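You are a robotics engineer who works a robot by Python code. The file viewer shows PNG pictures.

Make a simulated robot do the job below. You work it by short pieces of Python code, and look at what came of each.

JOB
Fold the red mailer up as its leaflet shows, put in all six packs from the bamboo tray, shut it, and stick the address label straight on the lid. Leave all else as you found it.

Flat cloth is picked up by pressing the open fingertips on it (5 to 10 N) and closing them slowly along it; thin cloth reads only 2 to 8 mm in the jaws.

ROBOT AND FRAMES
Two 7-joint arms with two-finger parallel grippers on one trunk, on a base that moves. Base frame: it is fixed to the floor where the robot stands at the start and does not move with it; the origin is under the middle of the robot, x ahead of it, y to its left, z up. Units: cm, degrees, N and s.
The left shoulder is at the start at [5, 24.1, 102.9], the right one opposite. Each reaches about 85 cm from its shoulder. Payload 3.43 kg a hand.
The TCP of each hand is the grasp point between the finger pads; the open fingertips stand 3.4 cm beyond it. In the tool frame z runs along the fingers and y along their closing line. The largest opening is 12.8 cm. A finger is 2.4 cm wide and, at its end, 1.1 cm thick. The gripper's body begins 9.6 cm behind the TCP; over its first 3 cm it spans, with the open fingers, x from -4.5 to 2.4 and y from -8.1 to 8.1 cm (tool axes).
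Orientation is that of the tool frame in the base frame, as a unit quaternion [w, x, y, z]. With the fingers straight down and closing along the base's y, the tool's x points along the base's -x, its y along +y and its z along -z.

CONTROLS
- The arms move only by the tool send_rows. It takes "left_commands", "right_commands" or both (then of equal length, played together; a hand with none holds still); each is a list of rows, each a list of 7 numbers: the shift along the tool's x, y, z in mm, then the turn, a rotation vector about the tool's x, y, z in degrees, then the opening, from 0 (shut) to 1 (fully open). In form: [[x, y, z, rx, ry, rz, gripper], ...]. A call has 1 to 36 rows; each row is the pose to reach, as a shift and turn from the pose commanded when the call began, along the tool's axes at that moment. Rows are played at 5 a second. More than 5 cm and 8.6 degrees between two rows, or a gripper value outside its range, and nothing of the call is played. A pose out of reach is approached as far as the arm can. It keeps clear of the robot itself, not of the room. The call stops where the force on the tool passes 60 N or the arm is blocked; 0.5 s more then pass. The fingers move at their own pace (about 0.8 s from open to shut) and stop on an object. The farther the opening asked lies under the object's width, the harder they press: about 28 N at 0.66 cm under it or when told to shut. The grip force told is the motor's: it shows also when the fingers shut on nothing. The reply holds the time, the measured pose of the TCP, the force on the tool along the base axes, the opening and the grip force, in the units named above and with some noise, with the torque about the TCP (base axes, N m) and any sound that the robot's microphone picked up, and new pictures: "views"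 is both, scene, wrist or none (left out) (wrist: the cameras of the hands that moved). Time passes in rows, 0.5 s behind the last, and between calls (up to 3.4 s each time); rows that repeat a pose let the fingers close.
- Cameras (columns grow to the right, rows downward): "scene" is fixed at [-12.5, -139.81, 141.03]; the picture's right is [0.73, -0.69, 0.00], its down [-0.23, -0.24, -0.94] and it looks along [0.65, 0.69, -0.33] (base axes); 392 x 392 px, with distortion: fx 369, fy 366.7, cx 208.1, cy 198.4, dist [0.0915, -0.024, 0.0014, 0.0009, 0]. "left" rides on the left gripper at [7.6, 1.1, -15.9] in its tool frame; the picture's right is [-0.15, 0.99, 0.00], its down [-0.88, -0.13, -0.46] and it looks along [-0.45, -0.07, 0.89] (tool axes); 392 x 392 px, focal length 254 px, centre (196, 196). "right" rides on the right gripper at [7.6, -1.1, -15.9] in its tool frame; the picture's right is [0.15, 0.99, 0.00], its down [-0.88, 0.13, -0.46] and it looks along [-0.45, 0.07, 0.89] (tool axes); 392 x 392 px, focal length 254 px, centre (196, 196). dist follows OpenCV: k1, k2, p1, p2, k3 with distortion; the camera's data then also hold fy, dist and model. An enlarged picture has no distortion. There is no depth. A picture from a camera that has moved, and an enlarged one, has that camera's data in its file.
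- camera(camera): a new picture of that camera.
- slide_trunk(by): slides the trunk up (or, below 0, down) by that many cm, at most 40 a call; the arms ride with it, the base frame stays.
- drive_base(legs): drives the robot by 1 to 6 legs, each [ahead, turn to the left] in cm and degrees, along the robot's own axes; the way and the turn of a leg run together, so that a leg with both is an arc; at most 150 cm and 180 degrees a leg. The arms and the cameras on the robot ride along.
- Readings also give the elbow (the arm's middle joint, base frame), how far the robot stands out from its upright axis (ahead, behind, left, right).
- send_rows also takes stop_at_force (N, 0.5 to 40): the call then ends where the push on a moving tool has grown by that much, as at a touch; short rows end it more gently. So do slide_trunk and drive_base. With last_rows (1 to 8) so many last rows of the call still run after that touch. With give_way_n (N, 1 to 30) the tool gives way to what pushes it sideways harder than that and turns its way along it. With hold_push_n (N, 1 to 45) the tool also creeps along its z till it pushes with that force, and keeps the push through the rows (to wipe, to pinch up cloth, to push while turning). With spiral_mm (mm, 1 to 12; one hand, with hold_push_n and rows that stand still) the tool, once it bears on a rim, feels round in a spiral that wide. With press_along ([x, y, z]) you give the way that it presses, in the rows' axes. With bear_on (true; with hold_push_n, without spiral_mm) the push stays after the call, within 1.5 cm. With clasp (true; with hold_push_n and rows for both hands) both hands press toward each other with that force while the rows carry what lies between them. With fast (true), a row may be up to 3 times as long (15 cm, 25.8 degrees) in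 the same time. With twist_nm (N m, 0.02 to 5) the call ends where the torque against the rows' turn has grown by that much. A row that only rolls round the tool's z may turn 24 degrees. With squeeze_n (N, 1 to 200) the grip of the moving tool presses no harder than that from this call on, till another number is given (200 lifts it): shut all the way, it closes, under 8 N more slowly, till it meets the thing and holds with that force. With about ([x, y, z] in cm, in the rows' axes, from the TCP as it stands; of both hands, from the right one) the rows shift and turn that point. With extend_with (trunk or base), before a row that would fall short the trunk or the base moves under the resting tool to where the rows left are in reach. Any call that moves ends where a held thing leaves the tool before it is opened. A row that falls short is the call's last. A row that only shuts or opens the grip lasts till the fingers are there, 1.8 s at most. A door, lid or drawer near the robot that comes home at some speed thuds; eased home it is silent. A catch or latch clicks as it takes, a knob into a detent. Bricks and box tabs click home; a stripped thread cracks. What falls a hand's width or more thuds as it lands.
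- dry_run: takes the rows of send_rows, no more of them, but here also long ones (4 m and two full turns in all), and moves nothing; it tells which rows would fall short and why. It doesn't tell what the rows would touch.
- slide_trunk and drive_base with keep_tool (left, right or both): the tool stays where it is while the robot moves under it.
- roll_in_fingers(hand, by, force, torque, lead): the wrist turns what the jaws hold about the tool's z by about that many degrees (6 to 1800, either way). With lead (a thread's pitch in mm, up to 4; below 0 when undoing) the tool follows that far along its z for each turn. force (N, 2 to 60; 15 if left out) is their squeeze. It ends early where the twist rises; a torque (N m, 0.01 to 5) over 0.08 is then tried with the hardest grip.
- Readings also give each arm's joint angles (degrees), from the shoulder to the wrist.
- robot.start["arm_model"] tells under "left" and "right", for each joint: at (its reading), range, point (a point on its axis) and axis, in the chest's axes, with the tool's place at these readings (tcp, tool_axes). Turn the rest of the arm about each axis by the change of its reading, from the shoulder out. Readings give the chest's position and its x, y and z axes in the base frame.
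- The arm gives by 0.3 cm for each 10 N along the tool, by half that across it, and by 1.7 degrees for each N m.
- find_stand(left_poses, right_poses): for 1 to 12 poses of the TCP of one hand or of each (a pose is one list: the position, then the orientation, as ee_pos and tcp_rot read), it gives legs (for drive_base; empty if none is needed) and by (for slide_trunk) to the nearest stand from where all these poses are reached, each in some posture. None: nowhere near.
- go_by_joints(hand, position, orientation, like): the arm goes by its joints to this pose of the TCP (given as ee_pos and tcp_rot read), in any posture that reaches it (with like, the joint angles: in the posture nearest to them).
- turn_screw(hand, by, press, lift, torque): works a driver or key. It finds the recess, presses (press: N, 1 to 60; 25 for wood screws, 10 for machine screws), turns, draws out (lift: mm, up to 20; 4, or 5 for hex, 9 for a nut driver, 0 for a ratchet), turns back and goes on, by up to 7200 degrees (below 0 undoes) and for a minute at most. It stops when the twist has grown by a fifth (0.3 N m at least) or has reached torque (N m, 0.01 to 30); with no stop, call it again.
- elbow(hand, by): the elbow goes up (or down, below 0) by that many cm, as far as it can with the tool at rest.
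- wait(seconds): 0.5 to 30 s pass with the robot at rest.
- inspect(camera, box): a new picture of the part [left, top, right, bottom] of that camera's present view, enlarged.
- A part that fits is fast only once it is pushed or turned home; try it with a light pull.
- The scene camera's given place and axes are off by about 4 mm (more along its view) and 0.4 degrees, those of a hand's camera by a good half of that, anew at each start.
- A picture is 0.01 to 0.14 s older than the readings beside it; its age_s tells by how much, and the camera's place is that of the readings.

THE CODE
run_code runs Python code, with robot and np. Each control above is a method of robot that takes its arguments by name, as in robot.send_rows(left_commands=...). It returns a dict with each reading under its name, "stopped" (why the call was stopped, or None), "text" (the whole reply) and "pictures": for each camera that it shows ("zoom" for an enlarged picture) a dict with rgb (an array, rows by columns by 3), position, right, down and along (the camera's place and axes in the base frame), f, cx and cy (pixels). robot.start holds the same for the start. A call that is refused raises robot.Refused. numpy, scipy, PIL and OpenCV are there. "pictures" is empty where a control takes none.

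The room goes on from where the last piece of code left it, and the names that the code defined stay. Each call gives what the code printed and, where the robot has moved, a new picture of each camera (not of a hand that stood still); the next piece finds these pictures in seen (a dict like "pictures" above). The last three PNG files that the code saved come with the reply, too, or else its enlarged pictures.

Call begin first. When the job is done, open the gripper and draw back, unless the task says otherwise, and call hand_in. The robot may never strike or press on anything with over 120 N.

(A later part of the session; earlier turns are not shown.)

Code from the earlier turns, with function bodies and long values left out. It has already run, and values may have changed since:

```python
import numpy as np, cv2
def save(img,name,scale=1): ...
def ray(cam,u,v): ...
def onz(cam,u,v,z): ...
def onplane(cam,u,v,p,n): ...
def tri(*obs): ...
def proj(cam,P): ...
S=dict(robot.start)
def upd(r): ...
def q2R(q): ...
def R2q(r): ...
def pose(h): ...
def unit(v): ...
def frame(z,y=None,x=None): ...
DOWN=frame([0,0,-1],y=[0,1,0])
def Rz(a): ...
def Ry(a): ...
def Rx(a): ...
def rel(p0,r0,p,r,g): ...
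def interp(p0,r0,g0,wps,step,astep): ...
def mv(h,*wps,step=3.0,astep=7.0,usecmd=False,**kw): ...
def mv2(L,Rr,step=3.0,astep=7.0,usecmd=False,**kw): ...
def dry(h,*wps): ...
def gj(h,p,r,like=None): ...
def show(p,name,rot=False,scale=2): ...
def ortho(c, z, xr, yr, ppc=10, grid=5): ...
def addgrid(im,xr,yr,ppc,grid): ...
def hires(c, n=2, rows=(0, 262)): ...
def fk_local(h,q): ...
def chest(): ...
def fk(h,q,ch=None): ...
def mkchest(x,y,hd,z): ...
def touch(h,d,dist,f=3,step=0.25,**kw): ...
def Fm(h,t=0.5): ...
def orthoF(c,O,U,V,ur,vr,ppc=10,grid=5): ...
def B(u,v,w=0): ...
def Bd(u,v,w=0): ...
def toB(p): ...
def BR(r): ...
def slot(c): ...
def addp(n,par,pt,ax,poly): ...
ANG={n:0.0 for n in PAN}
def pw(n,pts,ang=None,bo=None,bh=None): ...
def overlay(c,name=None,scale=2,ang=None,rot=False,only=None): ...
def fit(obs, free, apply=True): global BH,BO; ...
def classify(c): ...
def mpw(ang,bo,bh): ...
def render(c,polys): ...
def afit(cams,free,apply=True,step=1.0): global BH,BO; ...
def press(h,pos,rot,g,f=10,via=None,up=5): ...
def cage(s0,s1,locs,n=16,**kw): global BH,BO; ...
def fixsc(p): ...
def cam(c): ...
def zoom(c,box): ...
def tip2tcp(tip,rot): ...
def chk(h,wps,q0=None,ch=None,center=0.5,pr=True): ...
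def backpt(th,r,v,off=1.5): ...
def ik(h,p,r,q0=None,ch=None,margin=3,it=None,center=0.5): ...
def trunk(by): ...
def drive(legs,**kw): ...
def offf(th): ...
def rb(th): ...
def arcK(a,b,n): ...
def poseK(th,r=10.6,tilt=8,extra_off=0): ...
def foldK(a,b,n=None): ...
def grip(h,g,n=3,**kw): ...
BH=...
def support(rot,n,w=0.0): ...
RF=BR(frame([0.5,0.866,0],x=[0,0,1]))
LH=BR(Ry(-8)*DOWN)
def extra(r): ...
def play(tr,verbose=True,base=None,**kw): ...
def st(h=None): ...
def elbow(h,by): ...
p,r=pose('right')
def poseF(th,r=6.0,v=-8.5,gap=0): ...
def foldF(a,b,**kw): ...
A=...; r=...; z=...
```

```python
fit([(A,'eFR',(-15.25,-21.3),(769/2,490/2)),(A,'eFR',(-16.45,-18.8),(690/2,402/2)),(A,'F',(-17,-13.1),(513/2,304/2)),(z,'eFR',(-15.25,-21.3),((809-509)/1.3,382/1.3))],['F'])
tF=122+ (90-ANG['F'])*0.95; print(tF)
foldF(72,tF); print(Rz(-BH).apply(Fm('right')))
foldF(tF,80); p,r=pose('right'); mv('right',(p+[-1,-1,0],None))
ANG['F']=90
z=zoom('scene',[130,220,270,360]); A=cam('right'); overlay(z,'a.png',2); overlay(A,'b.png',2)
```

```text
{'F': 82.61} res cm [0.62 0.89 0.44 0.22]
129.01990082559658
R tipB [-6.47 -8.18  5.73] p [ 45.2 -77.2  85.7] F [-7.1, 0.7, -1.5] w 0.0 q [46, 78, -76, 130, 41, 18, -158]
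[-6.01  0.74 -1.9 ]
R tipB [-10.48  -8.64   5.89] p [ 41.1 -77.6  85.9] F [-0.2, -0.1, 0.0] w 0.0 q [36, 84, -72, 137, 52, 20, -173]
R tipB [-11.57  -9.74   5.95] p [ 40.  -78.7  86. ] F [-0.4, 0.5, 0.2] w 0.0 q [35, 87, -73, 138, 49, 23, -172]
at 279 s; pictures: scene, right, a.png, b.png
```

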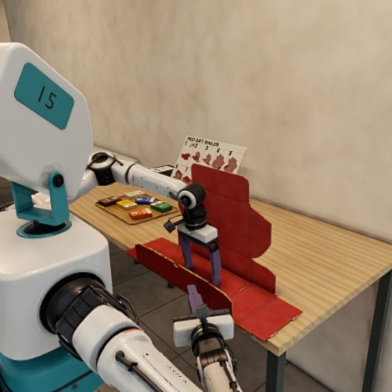

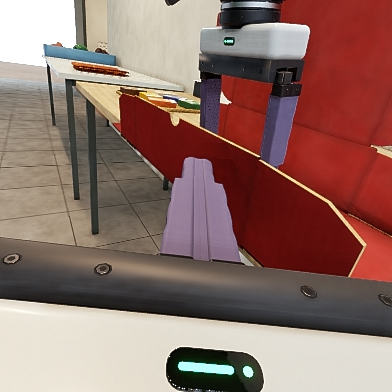

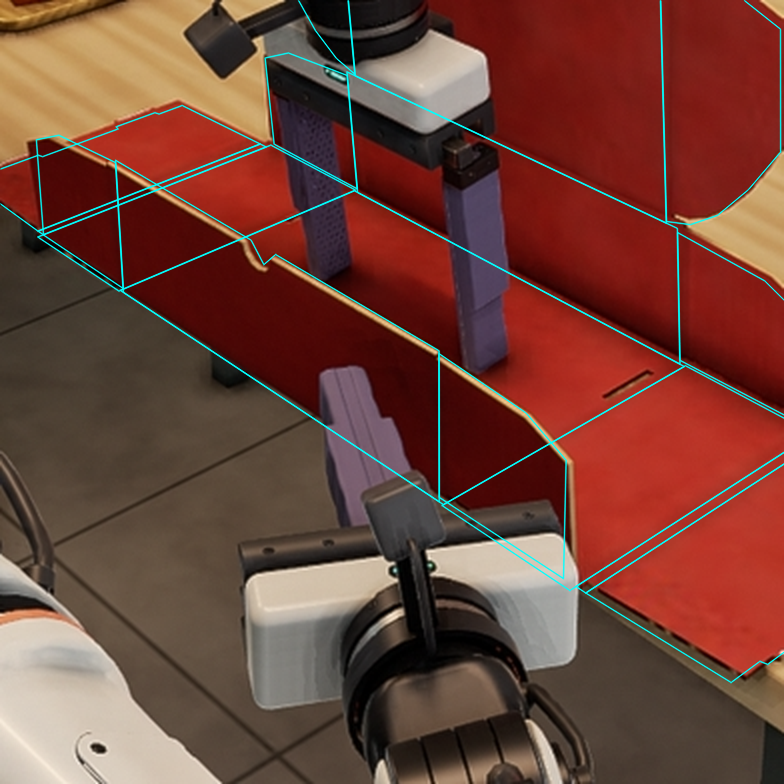

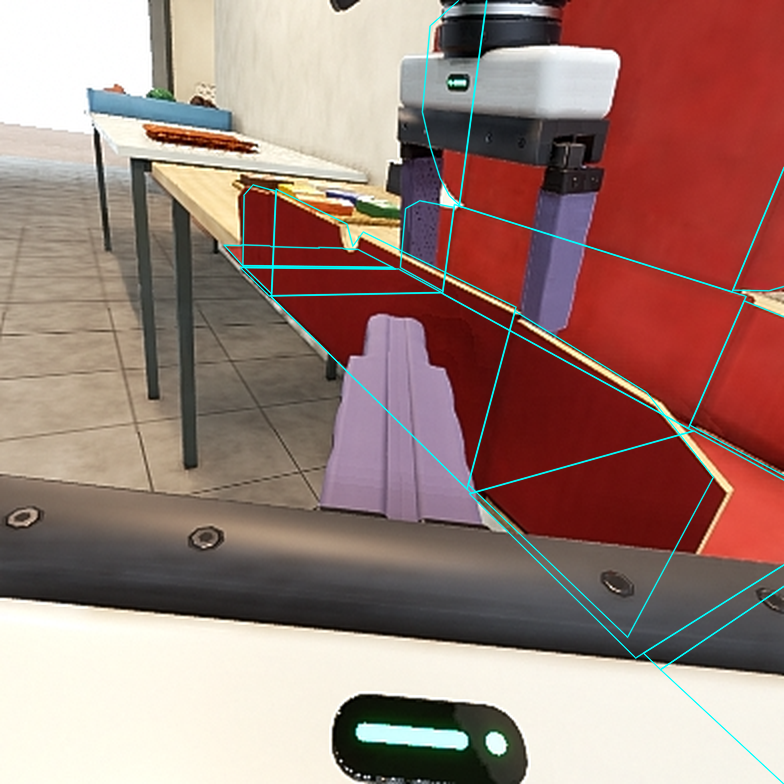

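```python
mv('right',([39,-88,90],RF*Rz(15)),([48,-108,100],RF*Rz(15)),step=2.5)
q,e,a=ik('right',[42,-112,102],DOWN,[120,70,-100,90,100,-105,20]); print(q,e,a)
gj('right',[42,-112,102],DOWN,like=q)
```

```text
R tipB [ -3.07 -38.92  19.97] p [  48.3 -108.   100. ] F [0.4, 0.4, -0.8] w 0.0 q [28, 101, -40, 86, 14, 72, -86]
[ 159.54   65.26 -135.07   87.09  113.78 -112.     14.46] 0.0028565701115438255 0.004438795573788398
>> 
R tipB [-10.98 -45.99  18.65] p [  42.  -112.1  102. ] F [0.2, -1.4, -0.2] w 0.0 q [156, 67, -129, 87, 112, -114, 16]
at 287 s; pictures: scene, right
```

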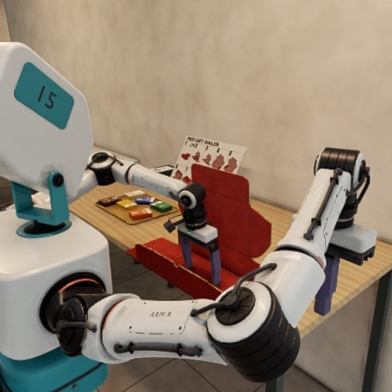

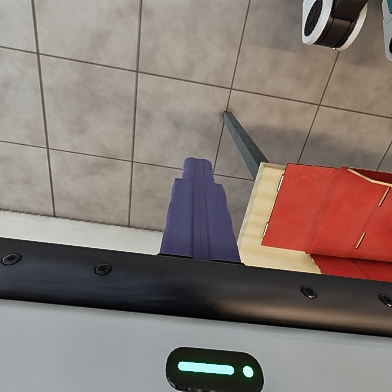

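```python
p,r=pose('left'); mv('left',(p+[0,0,1.5],None),step=0.5)
press('left',tip2tcp(B(0.3,4,0.45),LH),LH,0.8,14,up=1.5)
mv('right',([46,-88,100],Rx(15)*DOWN,1.0))
A=hires('right',2); L=hires('left',2); z=zoom('scene',[100,140,320,360])
afit([A,z],['x','y','h','K','F'],step=0.5)
overlay(A,'a.png',1.3); overlay(L,'b.png',1)
```

```text
L tipB [ 0.69 -0.11  0.51] p [ 53.7 -66.3  83.9] F [-0.1, -0.5, 0.9] w 11.5 q [112, 10, -106, 85, -74, 78, -108]
L tipB [0.45 3.97 1.15] p [ 53.4 -62.2  84.5] F [-1.1, -0.3, 0.2] w 10.19 q [113, 17, -107, 91, -76, 78, -108]
STOPPED stopped in row 6 (left hand): the force on the tool changed by as much as was asked; the commanded pose now li
L tipB [0.32 4.08 0.59] p [ 53.3 -62.1  84. ] F [0.6, 0.3, 0.5] w 10.19 q [112, 17, -107, 92, -76, 77, -108]
L tipB [0.32 4.08 0.56] p [ 53.3 -62.1  83.9] F [-0.3, 2.0, 13.9] w 10.19 q [112, 17, -107, 92, -76, 77, -108]
R tipB [ -7.34 -20.95  16.9 ] p [ 45.9 -87.9 100.2] F [0.1, 0.4, -0.8] w 12.78 q [141, 50, -117, 98, 133, -90, 43]
fit 17675 -> 16018.0 BO [ 53.53 -66.43  80.  ] BH 0.35 {'K': np.float64(95.2), 'F': np.float64(91.3)}
at 295 s; pictures: scene, right, left, a.png, b.png
```

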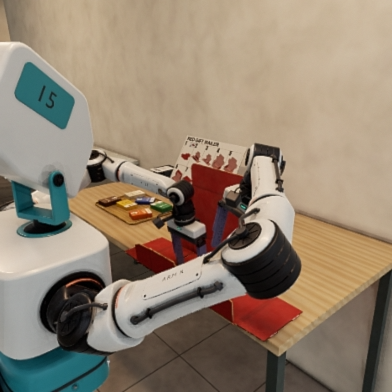

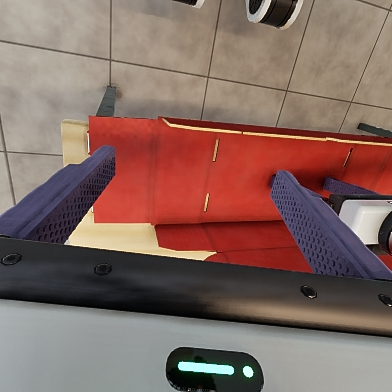

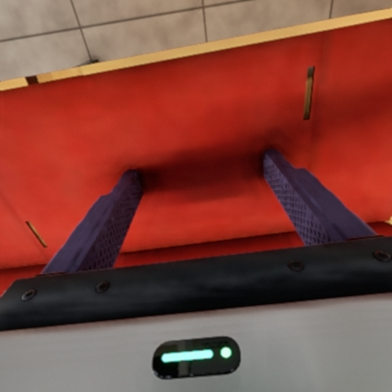

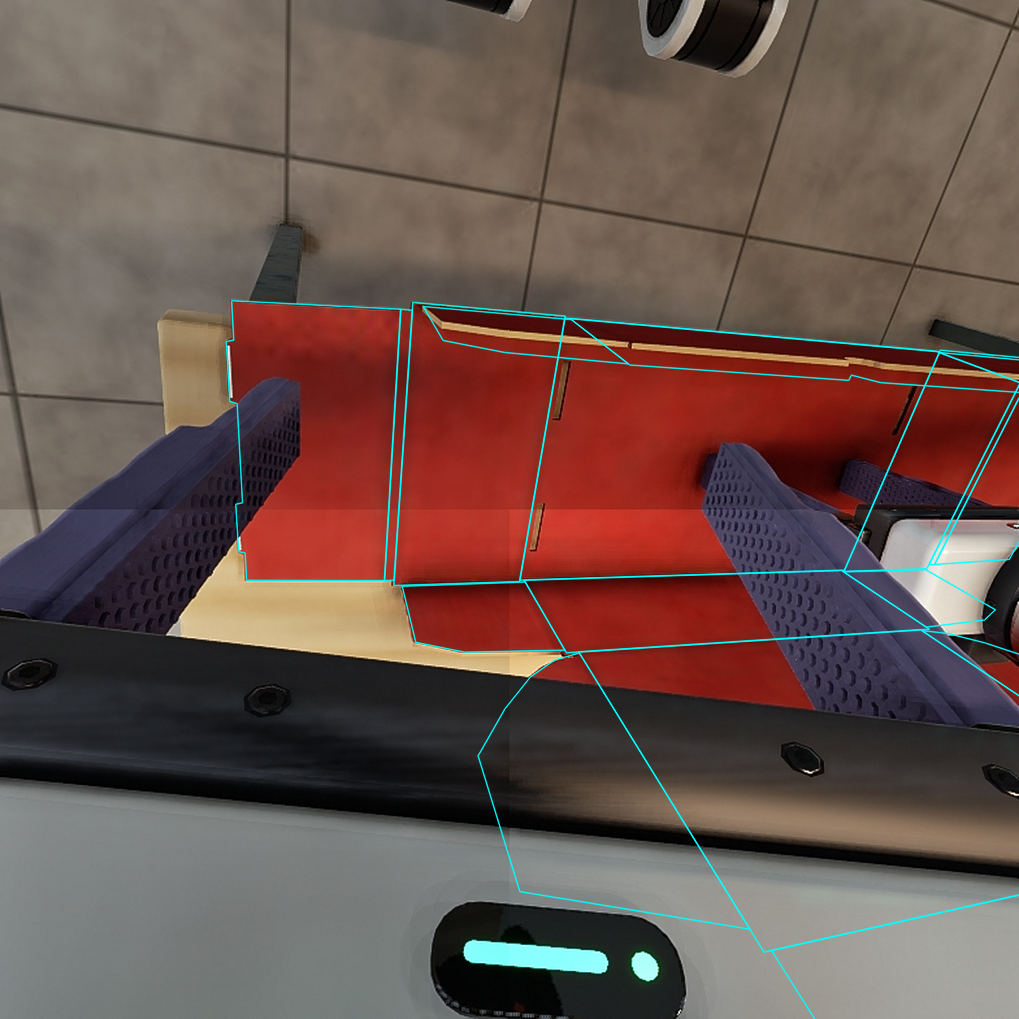

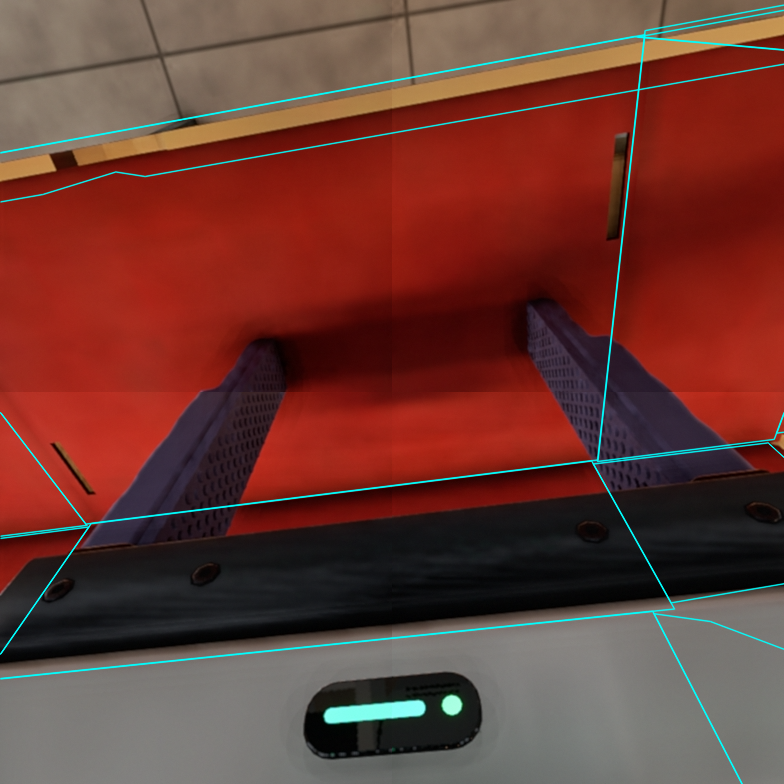

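```python
ANG['F']=87
def earrot(s,tilt=50): return BR(Rx(-s*tilt)*DOWN)
def poseE(s,fb,phi,r=5.8,w=2.8,gap=0,tilt=50):
    # s=+1 left, -1 right; fb=-1 front, +1 rear
    t=np.radians(phi); d=np.array([-fb*np.sin(t),s*np.cos(t),0]); n=np.array([-fb*np.cos(t),-s*np.sin(t),0])
    rot=earrot(s,tilt); off=support(rot,Bd(*n))+0.08+gap
    return tip2tcp(B(*(np.array([fb*8.7,s*13.1,w])+r*d-off*n)),rot),rot
def foldE(s,fb,a,b,**kw):
    h='left' if s>0 else 'right'; n=max(2,int(abs(b-a)/7))
    return mv(h,*[poseE(s,fb,t) for t in np.linspace(a,b,n+1)[1:]],step=1.5,**kw)
p0,rot=poseE(-1,-1,0,gap=1.5)
chk('right',[poseE(-1,-1,t) for t in (0,60,128)]+[poseE(-1,1,t) for t in (0,60,128)],center=0.1)
mv('right',(p0+[0,-3,11],rot,0.0),(p0,rot))
r=foldE(-1,-1,-10,90); print(Fm('right'))
if not r['stopped']:
    foldE(-1,-1,90,125); print(Fm('right')); c1=cam('right')
    foldE(-1,-1,125,65); ANG['eFR']=88; c2=cam('right')
    a=dict(ANG); a['eFR']=125
    save(np.hstack([overlay(c1,None,1.5,a)[:400],overlay(c2,None,1.5)[:400]]),'a.png')
```

```text
[ 43.7 -88.   85. ] [ 119   76 -124  110  143  -62   14] OK elb [  17. -119.  104.]
[ 49.3 -86.2  85. ] [ 113   65 -121   99  148  -61   11] OK elb [  23. -117.  106.]
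[ 50.3 -79.7  85. ] [ 111   56 -119  101  149  -52   16] OK elb [  26. -115.  107.]
[ 63.6 -87.9  85. ] [  99   39 -112   50  156  -79   -1] OK elb [  34. -108.  104.]
[ 58.  -86.1  85. ] [ 103   50 -113   75  152  -69    5] OK elb [  30. -113.  105.]
[ 56.9 -79.6  85. ] [ 104   47 -113   83  151  -59   12] OK elb [  31. -111.  105.]
R tipB [-11.37 -18.93   2.72] p [ 42.3 -88.   84.9] F [-0.2, -1.4, -0.2] w 5.31 q [115, 80, -119, 113, 141, -63, 15]
R tipB [ -2.9  -13.7    2.79] p [ 50.7 -82.8  85. ] F [-1.7, -2.0, 0.1] w 0.01 q [106, 60, -112, 98, 145, -59, 16]
[-1.1 -1.1 -0.4]
R tipB [ -2.93 -11.15   2.8 ] p [ 50.7 -80.2  85. ] F [-0.3, -1.8, 1.0] w 0.01 q [106, 58, -112, 100, 144, -55, 19]
[ 0.4 -0.4  0.9]
R tipB [ -4.16 -16.5    2.71] p [ 49.5 -85.6  84.9] F [-0.6, 0.8, -0.8] w 0.01 q [105, 66, -110, 99, 143, -62, 15]
at 306 s; pictures: scene, right, a.png
```

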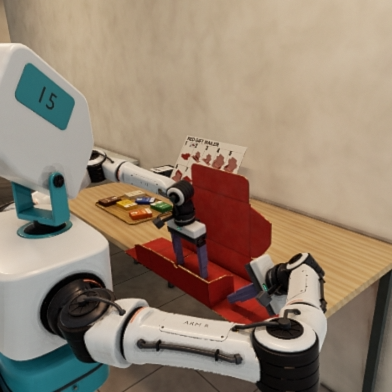

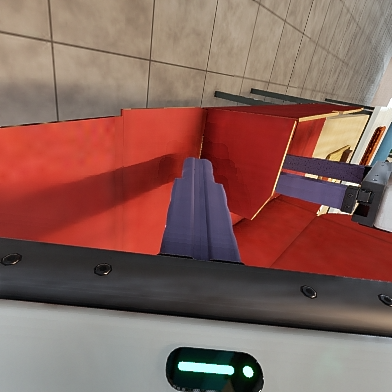

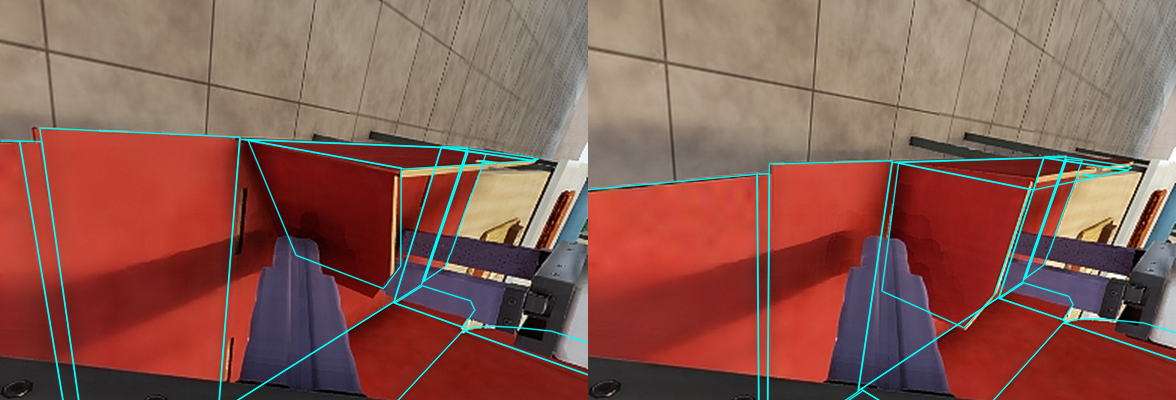

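```python
rot=earrot(-1); roty=Rz(-12)*rot
W=[(tip2tcp(B(-2,-23.5,3),rot),rot),(tip2tcp(B(11.3,-23.5,3),roty),roty),(tip2tcp(B(11.3,-19,2.8),roty),roty),poseE(-1,1,0,gap=0.8)]
dry('right',*W)
r=mv('right',*W,step=2)
```

```text
every row is in reach
R tipB [ 10.85 -18.93   2.74] p [ 64.5 -87.9  84.9] F [-0.5, -0.5, 0.2] w 0.01 q [92, 38, -95, 46, 144, -84, 2]
at 309 s; pictures: scene, right
```

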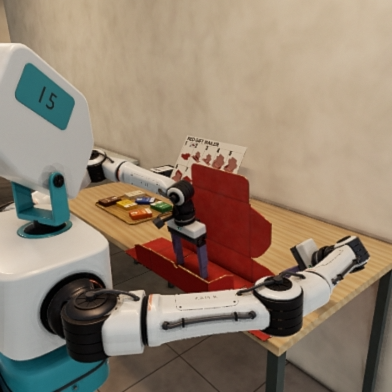

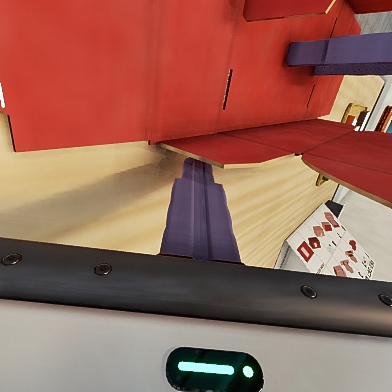

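```python
r=foldE(-1,1,-7,90); print(Fm('right'))
if not r['stopped']:
    foldE(-1,1,90,125); print(Fm('right')); c1=cam('right')
    foldE(-1,1,125,75); p,rot=pose('right'); mv('right',(p+[-2,-3,0],None)); ANG['eKR']=88; c2=cam('right')
    a=dict(ANG); a['eKR']=125
    save(np.hstack([overlay(c1,None,1.5,a)[:400],overlay(c2,None,1.5)[:400]]),'a.png')
```

```text
R tipB [  2.73 -13.94   2.87] p [ 56.4 -83.   85.1] F [1.3, -0.7, -0.7] w 0.01 q [92, 53, -94, 82, 138, -68, 18]
[ 0.8 -1.3 -1.2]
R tipB [  3.16 -10.9    2.98] p [ 56.8 -79.9  85.2] F [0.1, -1.8, -0.4] w 0.01 q [92, 49, -94, 82, 138, -65, 20]
[-0.4 -1.3 -0.1]
R tipB [  3.54 -15.44   2.68] p [ 57.2 -84.4  84.9] F [0.4, -0.6, -0.9] w 0.01 q [90, 53, -92, 79, 138, -70, 15]
R tipB [  1.39 -18.51   2.63] p [ 55.  -87.5  84.8] F [0.4, 0.0, 0.5] w 0.01 q [89, 59, -91, 82, 138, -72, 14]
at 317 s; pictures: scene, right, a.png
```

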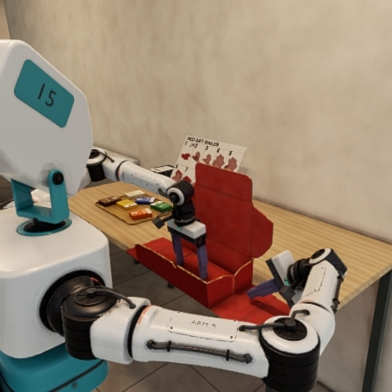

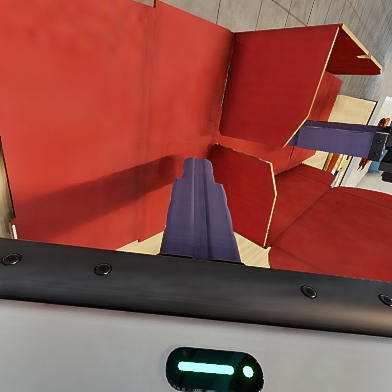

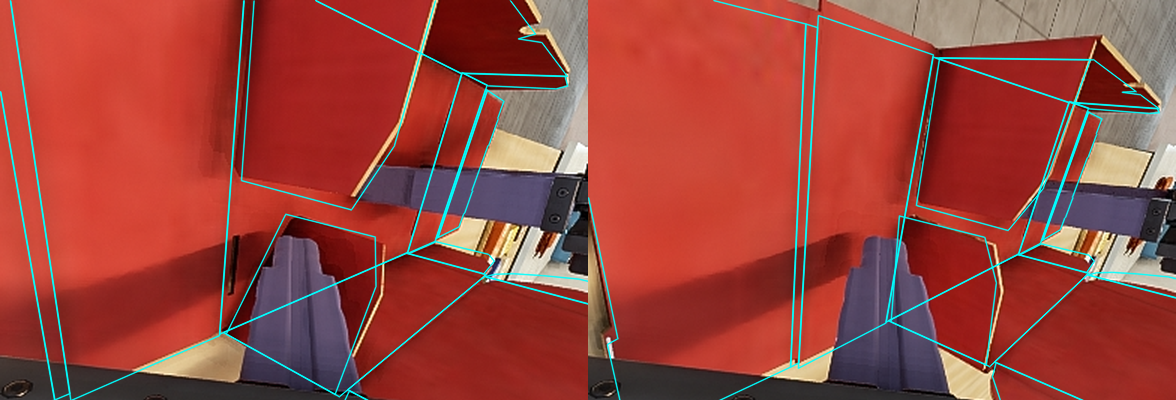

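```python
p,r=pose('left'); mv('left',(p+[0,0,2],None),(p+[-2,0,12],None),([40,-36,103],DOWN,1.0))
q,e,a=ik('left',[40,-30,102],DOWN,[125,60,-100,100,105,-100,40]); print(q,e,a)
gj('left',[40,-30,102],DOWN,like=q)
p,r=pose('right'); mv('right',(p+[0,-3,5],None),([49,-78,102],Ry(-3)*DOWN,1.0))
A=hires('right',2); z=zoom('scene',[100,140,320,360])
afit([A,z],['x','y','h','K','F'],step=0.5)
overlay(A,'a.png',1.3)
```

```text
L tipB [-13.16  30.52  18.54] p [ 40.2 -36.  101.9] F [0.0, 0.6, -0.6] w 12.81 q [137, 61, -98, 108, -57, 113, -127]
[ 154.98   65.63 -121.05  105.09  121.78 -112.     39.72] 0.002304761739637273 0.0037034404435987065
>> 
L tipB [-13.34  36.55  18.66] p [ 40.  -30.  102.1] F [-0.8, -0.1, -0.5] w 12.81 q [152, 67, -117, 106, 120, -113, 40]
R tipB [ -4.3  -11.79  18.65] p [ 49.1 -78.2 102. ] F [-1.4, -0.5, 0.4] w 12.8 q [127, 28, -96, 88, 119, -101, 60]
fit 9039 -> 4053.0 BO [ 53.5  -66.29  80.  ] BH -0.94 {'K': np.float64(91.8), 'F': np.float64(90.9)}
at 329 s; pictures: scene, right, left, a.png
```

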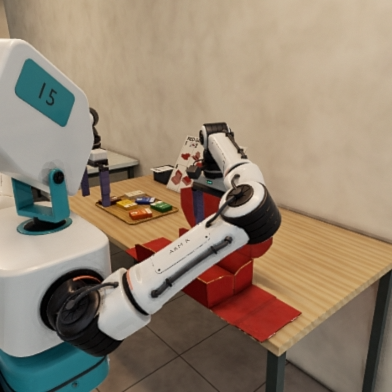

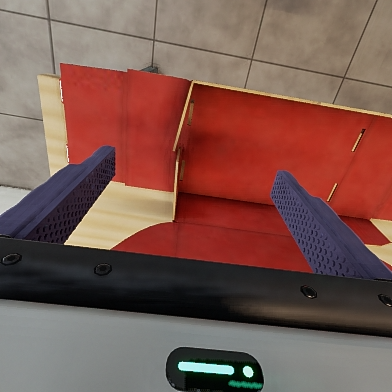

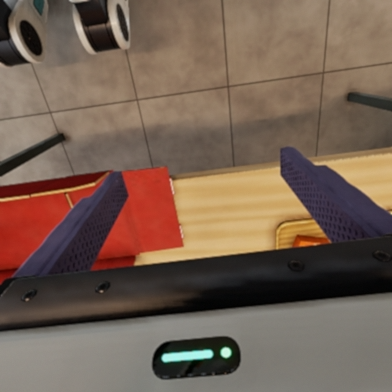

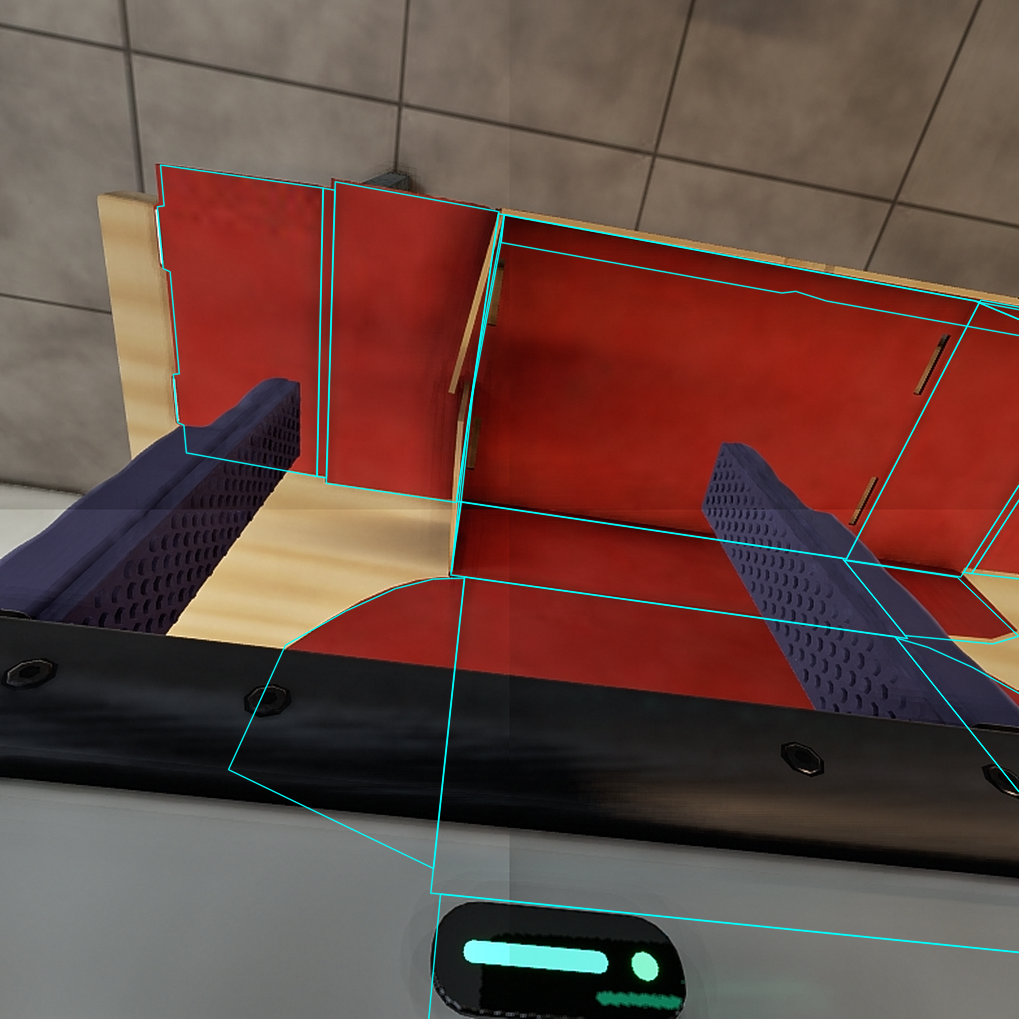

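```python
fit([(A,'F',(-17,-13.1),(499/1.3,212/1.3)),(A,'F',(-17,-1),(788/1.3,260/1.3)),(A,'F',(-17,1),(833/1.3,269/1.3)),(A,'eFR',(-15.25,-21.3),(452/1.3,392/1.3))],['F','eFR'])
z=zoom('scene',[190,240,270,320]); overlay(z,'a.png',2)
L=hires('left',2); overlay(L,'b.png',1)
```

```text
{'F': 82.42, 'eFR': 81.37} res cm [0.28 0.21 0.21 0.02]
at 329 s; pictures: a.png, b.png
```

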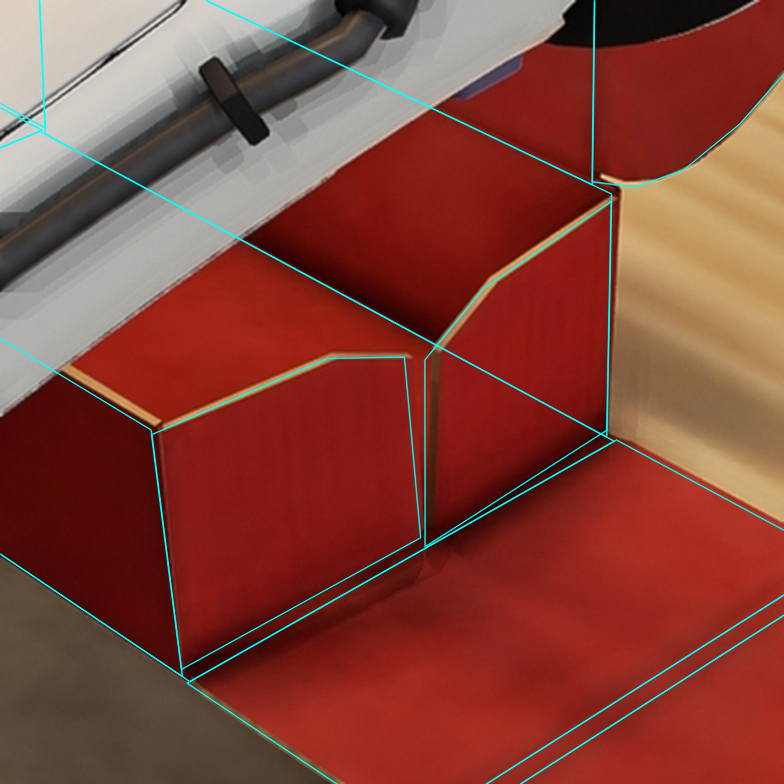

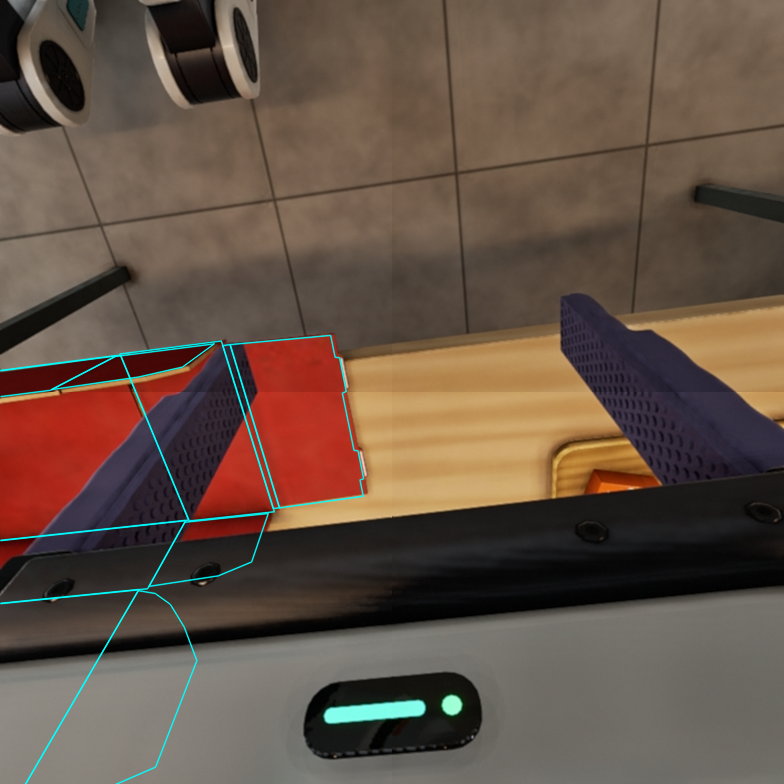

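```python
RHo=BR(Ry(-6)*DOWN)
press('right',tip2tcp(B(0.3,-3.5,0.45),RHo),RHo,0.85,20,via=[(tip2tcp(B(-1,-3.5,14),RHo),RHo,0.85)],up=4)
def poseE(s,fb,phi,r=5.8,w=2.3,gap=0,tilt=50):
    t=np.radians(phi); d=np.array([-fb*np.sin(t),s*np.cos(t),0]); n=np.array([-fb*np.cos(t),-s*np.sin(t),0])
    rot=earrot(s,tilt); off=support(rot,Bd(*n))+0.08+gap
    return tip2tcp(B(*(np.array([fb*(8.7+(0.3 if fb<0 else 0)),s*13.1,w])+r*d-off*n)),rot),rot
p0,rot=poseE(1,-1,0,gap=1.6)
mv('left',(p0+[-1,3,12],rot,0.0),(None,None,None,3))
dry('left',(p0,rot),*[poseE(1,-1,t) for t in (0,60,128)],(tip2tcp(B(-2,23.5,3),rot),rot),(tip2tcp(B(11.3,23.5,3),Rz(12)*rot),Rz(12)*rot),*[poseE(1,1,t) for t in (0,60,128)])
mv('left',(p0,rot))
r=foldE(1,-1,-10,90); print(Fm('left'))
if not r['stopped']:
    foldE(1,-1,90,128); print(Fm('left')); c1=cam('left')
    foldE(1,-1,128,65); ANG['eFL']=88; c2=cam('left')
    a=dict(ANG); a['eFL']=128
    save(np.hstack([overlay(c1,None,1.5,a)[:400],overlay(c2,None,1.5)[:400]]),'a.png')
```

```text
R tipB [-0.03 -3.47  1.2 ] p [ 53.1 -69.8  84.6] F [-0.3, -0.7, -0.2] w 10.82 q [111, 16, -105, 88, 105, -80, 70]
STOPPED stopped in row 7 (right hand): the force on the tool changed by as much as was asked; the commanded pose now l
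R tipB [ 0.09 -3.28  0.46] p [ 53.2 -69.6  83.8] F [-0.3, 0.8, 0.5] w 10.81 q [110, 16, -105, 88, 104, -80, 70]
R tipB [ 0.08 -3.28  0.44] p [ 53.2 -69.6  83.8] F [-2.2, -2.2, 19.7] w 10.81 q [110, 16, -105, 88, 104, -80, 70]
L tipB [-13.03  21.94  14.5 ] p [ 40.9 -41.5  96.7] F [0.3, 0.3, 1.4] w 0.01 q [133, 84, -116, 112, 144, -78, 30]
every row is in reach
L tipB [-11.95  18.8    2.03] p [ 41.9 -44.7  84.2] F [-0.5, 0.0, -0.6] w 0.01 q [116, 82, -122, 117, 138, -60, 18]
L tipB [-3.08 14.    2.45] p [ 50.7 -49.6  84.6] F [0.9, 0.6, -0.4] w 0.01 q [108, 61, -116, 100, 146, -55, 16]
[-0.1  1.4  0.2]
L tipB [-3.42 10.54  2.16] p [ 50.3 -53.1  84.3] F [-0.4, 1.3, 0.0] w 0.01 q [107, 58, -115, 103, 144, -50, 20]
[-0.1  1.8  0.3]
L tipB [-4.33 16.8   2.29] p [ 49.5 -46.8  84.5] F [0.7, -0.7, 0.3] w 0.01 q [107, 67, -114, 102, 143, -58, 15]
at 348 s; pictures: scene, right, left, a.png
```

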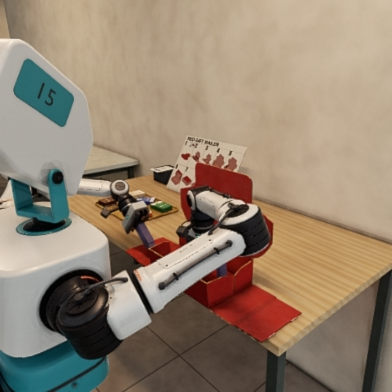

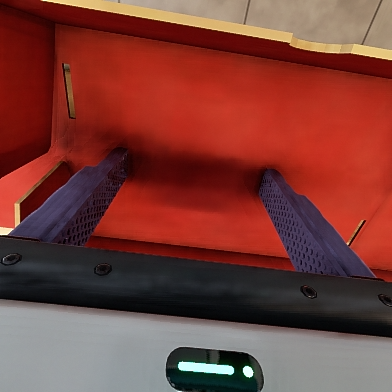

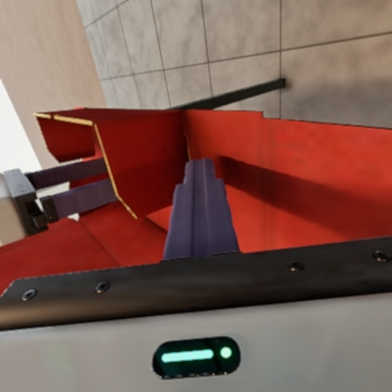

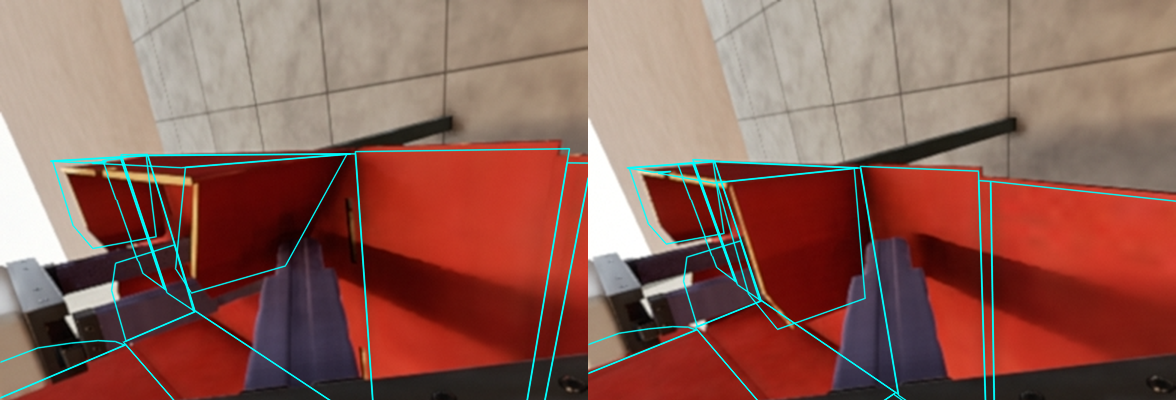

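```python
rot=earrot(1); roty=Rz(12)*rot
W=[(tip2tcp(B(-2,23.5,3),rot),rot),(tip2tcp(B(11.4,23.5,3),roty),roty),(tip2tcp(B(11.4,19,2.5),roty),roty),poseE(1,1,0,gap=0.8)]
r=mv('left',*W,step=2); c0=cam('left')
if not r['stopped']:
  r=foldE(1,1,-7,90); print(Fm('left'))
  if not r['stopped']:
    foldE(1,1,90,125); print(Fm('left')); c1=cam('left')
    foldE(1,1,125,75); p,rot=pose('left'); mv('left',(p+[-2,3,0],None),(tip2tcp(B(-1,15,14),BR(Rx(-10)*DOWN)),BR(Rx(-10)*DOWN),1.0)); ANG['eKL']=88
    L=hires('left',2); overlay(L,'a.png',1.2)
```

```text
L tipB [10.72 18.81  2.24] p [ 64.6 -45.   84.4] F [-0.3, 0.2, 0.1] w 0.01 q [90, 41, -94, 52, 143, -80, 4]
L tipB [ 2.93 13.75  2.24] p [ 56.7 -50.   84.4] F [-0.5, -0.2, 0.5] w 0.01 q [90, 54, -94, 85, 138, -64, 18]
[0.  1.1 1. ]
L tipB [ 3.24 10.93  2.66] p [ 57.  -52.8  84.8] F [-0.3, 1.8, 0.4] w 0.01 q [90, 51, -94, 85, 136, -62, 21]
[0.4 0.8 0.2]
L tipB [ 3.29 15.51  2.15] p [ 57.1 -48.2  84.3] F [0.6, -0.1, 0.0] w 0.01 q [88, 55, -92, 83, 137, -66, 16]
L tipB [-1.09 15.13 14.17] p [ 52.7 -50.6  97.5] F [0.1, 0.0, 0.6] w 12.78 q [120, 37, -99, 87, 120, -93, 52]
at 360 s; pictures: scene, left, a.png
```

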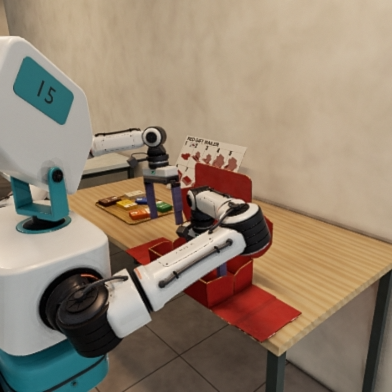

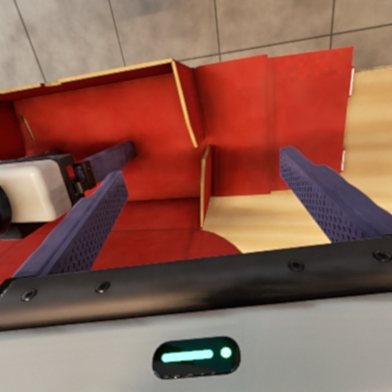

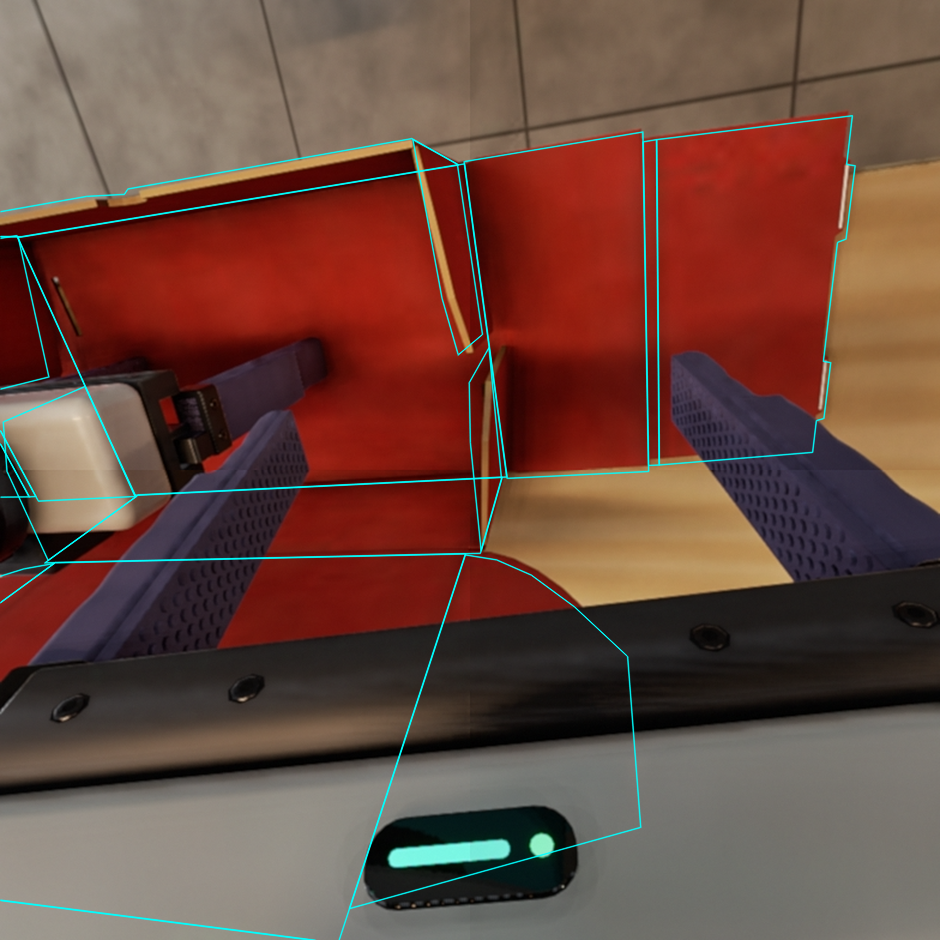

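```python
rot=earrot(1)
mv('left',(tip2tcp(B(0,20,10),rot),rot,0.0),(None,None,None,3),poseE(1,1,70))
foldE(1,1,70,132); foldE(1,1,132,75)
mv('left',poseE(1,-1,72))
foldE(1,-1,72,133); foldE(1,-1,133,75)
p,rot=pose('left'); mv('left',(p+[1,3,0],None),(tip2tcp(B(-1,15,14),BR(Rx(-10)*DOWN)),BR(Rx(-10)*DOWN),1.0))
L=hires('left',2); overlay(L,'a.png',1.2)
```

```text
L tipB [ 3.91 16.23  2.03] p [ 57.7 -47.5  84.2] F [-0.1, -0.8, 0.3] w 0.0 q [89, 54, -93, 80, 138, -68, 14]
L tipB [ 3.28 10.    2.34] p [ 57.  -53.8  84.5] F [-0.4, 1.0, 1.1] w 0.0 q [89, 50, -93, 85, 135, -61, 22]
L tipB [ 3.4  15.8   2.41] p [ 57.2 -48.   84.6] F [0.3, 0.2, 0.7] w 0.0 q [88, 55, -91, 82, 136, -68, 16]
L tipB [-4.11 15.81  2.18] p [ 49.7 -47.8  84.4] F [0.0, 0.5, -0.1] w 0.0 q [88, 67, -93, 102, 135, -61, 21]
L tipB [-3.53 10.23  2.25] p [ 50.2 -53.4  84.4] F [0.7, 1.1, -0.1] w 0.0 q [90, 60, -95, 104, 132, -54, 28]
L tipB [-3.59 15.67  2.48] p [ 50.2 -48.   84.7] F [-0.3, 0.4, -0.5] w 0.0 q [88, 66, -92, 100, 134, -62, 21]
L tipB [-1.18 14.96 13.86] p [ 52.6 -50.8  97.2] F [0.1, -0.1, -1.6] w 12.8 q [117, 37, -96, 88, 118, -94, 53]
at 375 s; pictures: scene, a.png
```

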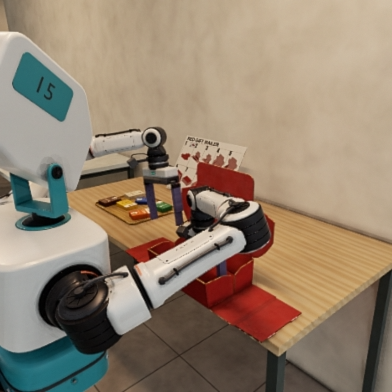

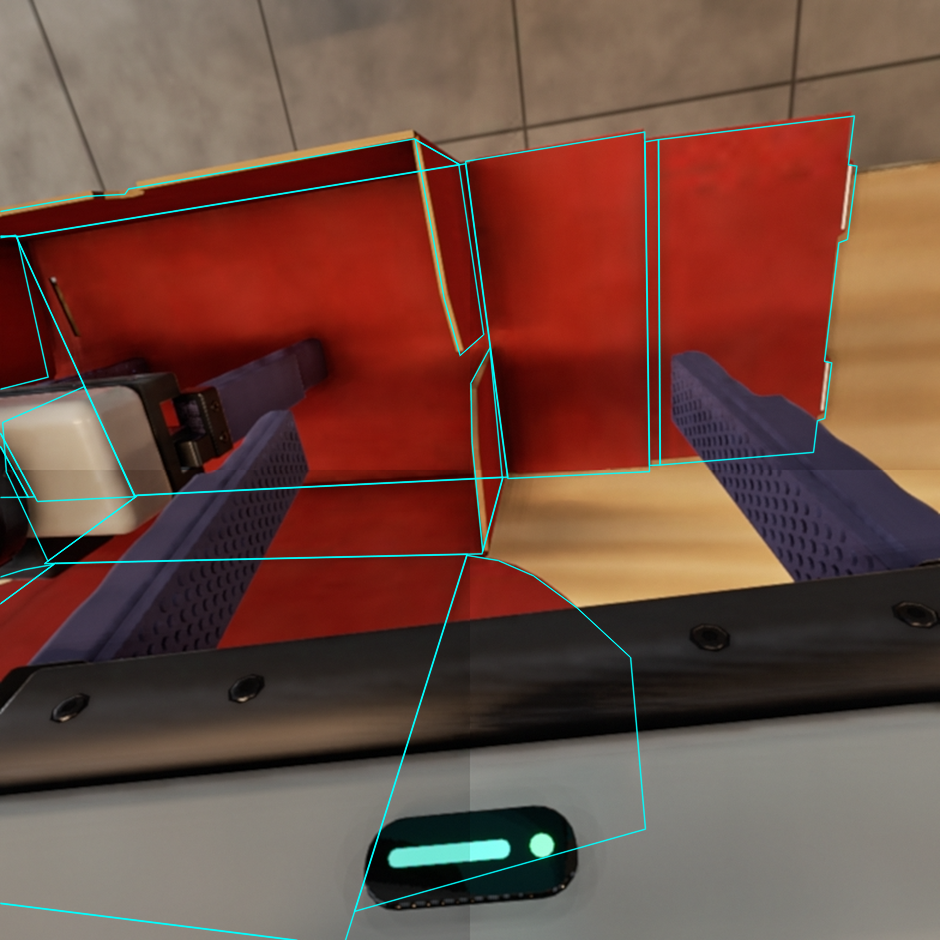

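```python
ANG['F']=81.5
def siderot(s,yaw=30,tilt=72): return BR(Rz(s*yaw)*Rx(-s*tilt)*DOWN)
def poseS(s,th,r=6.5,u=-7.6,gap=0,rot=None):
    t=np.radians(th); d=np.array([0,s*np.cos(t),np.sin(t)]); n=np.array([0,-s*np.sin(t),np.cos(t)])
    rot=rot or siderot(s); off=support(rot,Bd(*n))+0.1+gap
    return tip2tcp(B(*(np.array([u,s*13.4,0.15])+r*d-off*n)),rot),rot
rot=siderot(1)
pre=[(tip2tcp(B(-12,20,10),rot),rot,0.0),(tip2tcp(B(-12,20,-3),rot),rot),poseS(1,0,gap=1.7)]
chk('left',pre+[poseS(1,t) for t in (0,45,88)],center=0.1)
dry('left',*pre,*[poseS(1,t) for t in (0,45,88)])
T1=onz(L,850,167,80);print(T1,toB(T1))
```

```text
[ 40.3 -43.3  91.1] [ 119  113 -121  136  134  -41   31] OK elb [  2. -12.  96.]
[ 40.3 -43.3  78.1] [ 110  103 -144  127  161  -27  -18] OK elb [  6. -11.  99.]
[ 44.7 -43.4  78.4] [ 114   95 -144  123  161  -24  -11] FAIL 0.8 3.1 elb [ 10. -10. 100.]
[ 44.7 -43.4  80.1] [ 116   96 -144  124  161  -26  -10] FAIL 0.3 1.4 elb [  9. -10. 100.]
[ 44.6 -44.3  84.8] [ 114   98 -134  127  152  -27    5] OK elb [  8. -10. 100.]
[ 44.6 -48.7  87.7] [ 113   93 -129  134  142  -19   21] OK elb [ 11. -10. 101.]
left hand would fall short: row 3, 4 (row 3: joint 3, 5 at its end (1 is at the shoulder); short by 3.4 cm and 0.0 degrees; another posture of the arm reaches the last pose; with extend_with the robot looks for a place from which the rows are in reach)
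[ 50.36 -28.56  80.  ] [-3.75 37.67  0.  ]
at 375 s; pictures: scene
```

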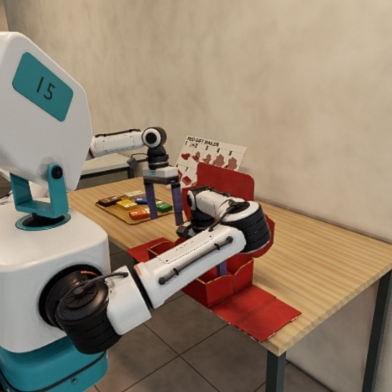

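```python
print(toB(onz(L,850/1.2,167/1.2,80)))
for yaw,tilt in((30,60),(45,60),(20,60),(30,55)):
    rot=siderot(1,yaw,tilt); print(yaw,tilt)
    pre=[(tip2tcp(B(-12,18.5,10),rot),rot,0.0),(tip2tcp(B(-12,18.5,-4.5),rot),rot),(tip2tcp(B(-7.7,18,-4.2),rot),rot)]
    chk('left',pre[1:],center=0.1)
    dry('left',*pre,*[poseS(1,t,rot=rot) for t in (0,45,88)])
```

```text
[-6.09 30.64  0.  ]
30 60
[ 40.4 -45.   77.2] [ 101   98 -131  133  126  -20   22] OK elb [  8. -10. 100.]
[ 44.7 -45.6  77.5] [ 101   88 -129  127  134  -18   20] OK elb [ 13. -10. 101.]
every row is in reach
45 60
[ 39.8 -45.5  77.2] [ 108  103 -144  141   65  -11   83] FAIL 0.6 1.8 elb [  6. -11.  99.]
[ 44.  -46.   77.5] [ 111   91 -144  138   31  -11  126] OK elb [ 12. -10. 101.]
left hand would fall short: row 1, 2, 6 (row 1: joint 4 at its end (1 is at the shoulder); short by 2.5 cm and 11.0 degrees; the last pose is in reach with the trunk moved by 10.0 cm; with extend_with the robot looks for a place from which the rows are in reach)
20 60
[ 40.8 -44.8  77.2] [  95   92 -124  125  142  -31    6] OK elb [ 11. -10. 101.]
[ 45.1 -45.4  77.5] [  95   84 -121  118  147  -30    5] OK elb [ 16. -11. 102.]
every row is in reach
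30 55
[ 40.5 -45.2  77.5] [  96   96 -123  135  110  -23   42] OK elb [  9. -10. 101.]
[ 44.7 -45.7  77.8] [  97   88 -121  128  114  -22   43] OK elb [ 14. -10. 102.]
every row is in reach
at 375 s; pictures: scene
```

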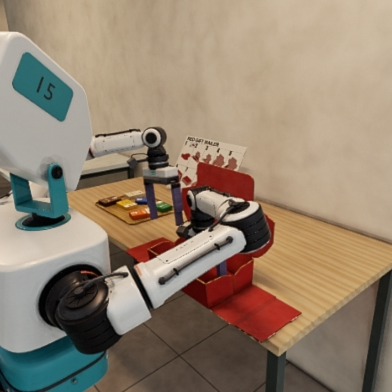

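```python
rot=siderot(1,33,60)
r=mv('left',(tip2tcp(B(-5,19,12),earrot(1)),earrot(1),0.0),(tip2tcp(B(-12.5,18.5,8),rot),rot),(tip2tcp(B(-12.5,18.5,-4.6),rot),rot),step=2.5)
if not r['stopped']:
    r=mv('left',(tip2tcp(B(-7.8,18,-4.6),rot),rot),step=1,stop_at_force=5); c0=cam('left')
if not r['stopped']:
    r=mv('left',(tip2tcp(B(-7.8,18,0.5),rot),rot),poseS(1,45,rot=rot),step=0.8,stop_at_force=12); print(Fm('left'))
    show(c0,'a.png',scale=1.5)
```

```text
L tipB [-12.33  18.27  -4.56] p [ 39.9 -45.3  77.1] F [-1.2, 0.2, 1.0] w 0.0 q [80, 98, -114, 136, 128, -14, 22]
L tipB [-7.75 18.16 -4.58] p [ 44.5 -45.5  77.1] F [0.4, 0.2, -0.8] w 0.0 q [80, 90, -109, 129, 126, -15, 29]
L tipB [-7.69 19.01  3.58] p [ 44.6 -44.7  85.3] F [-1.5, 0.0, -4.0] w 0.0 q [87, 96, -97, 134, 118, -29, 48]
[-0.3 -0.3 -2.2]
at 385 s; pictures: scene, left, a.png
```

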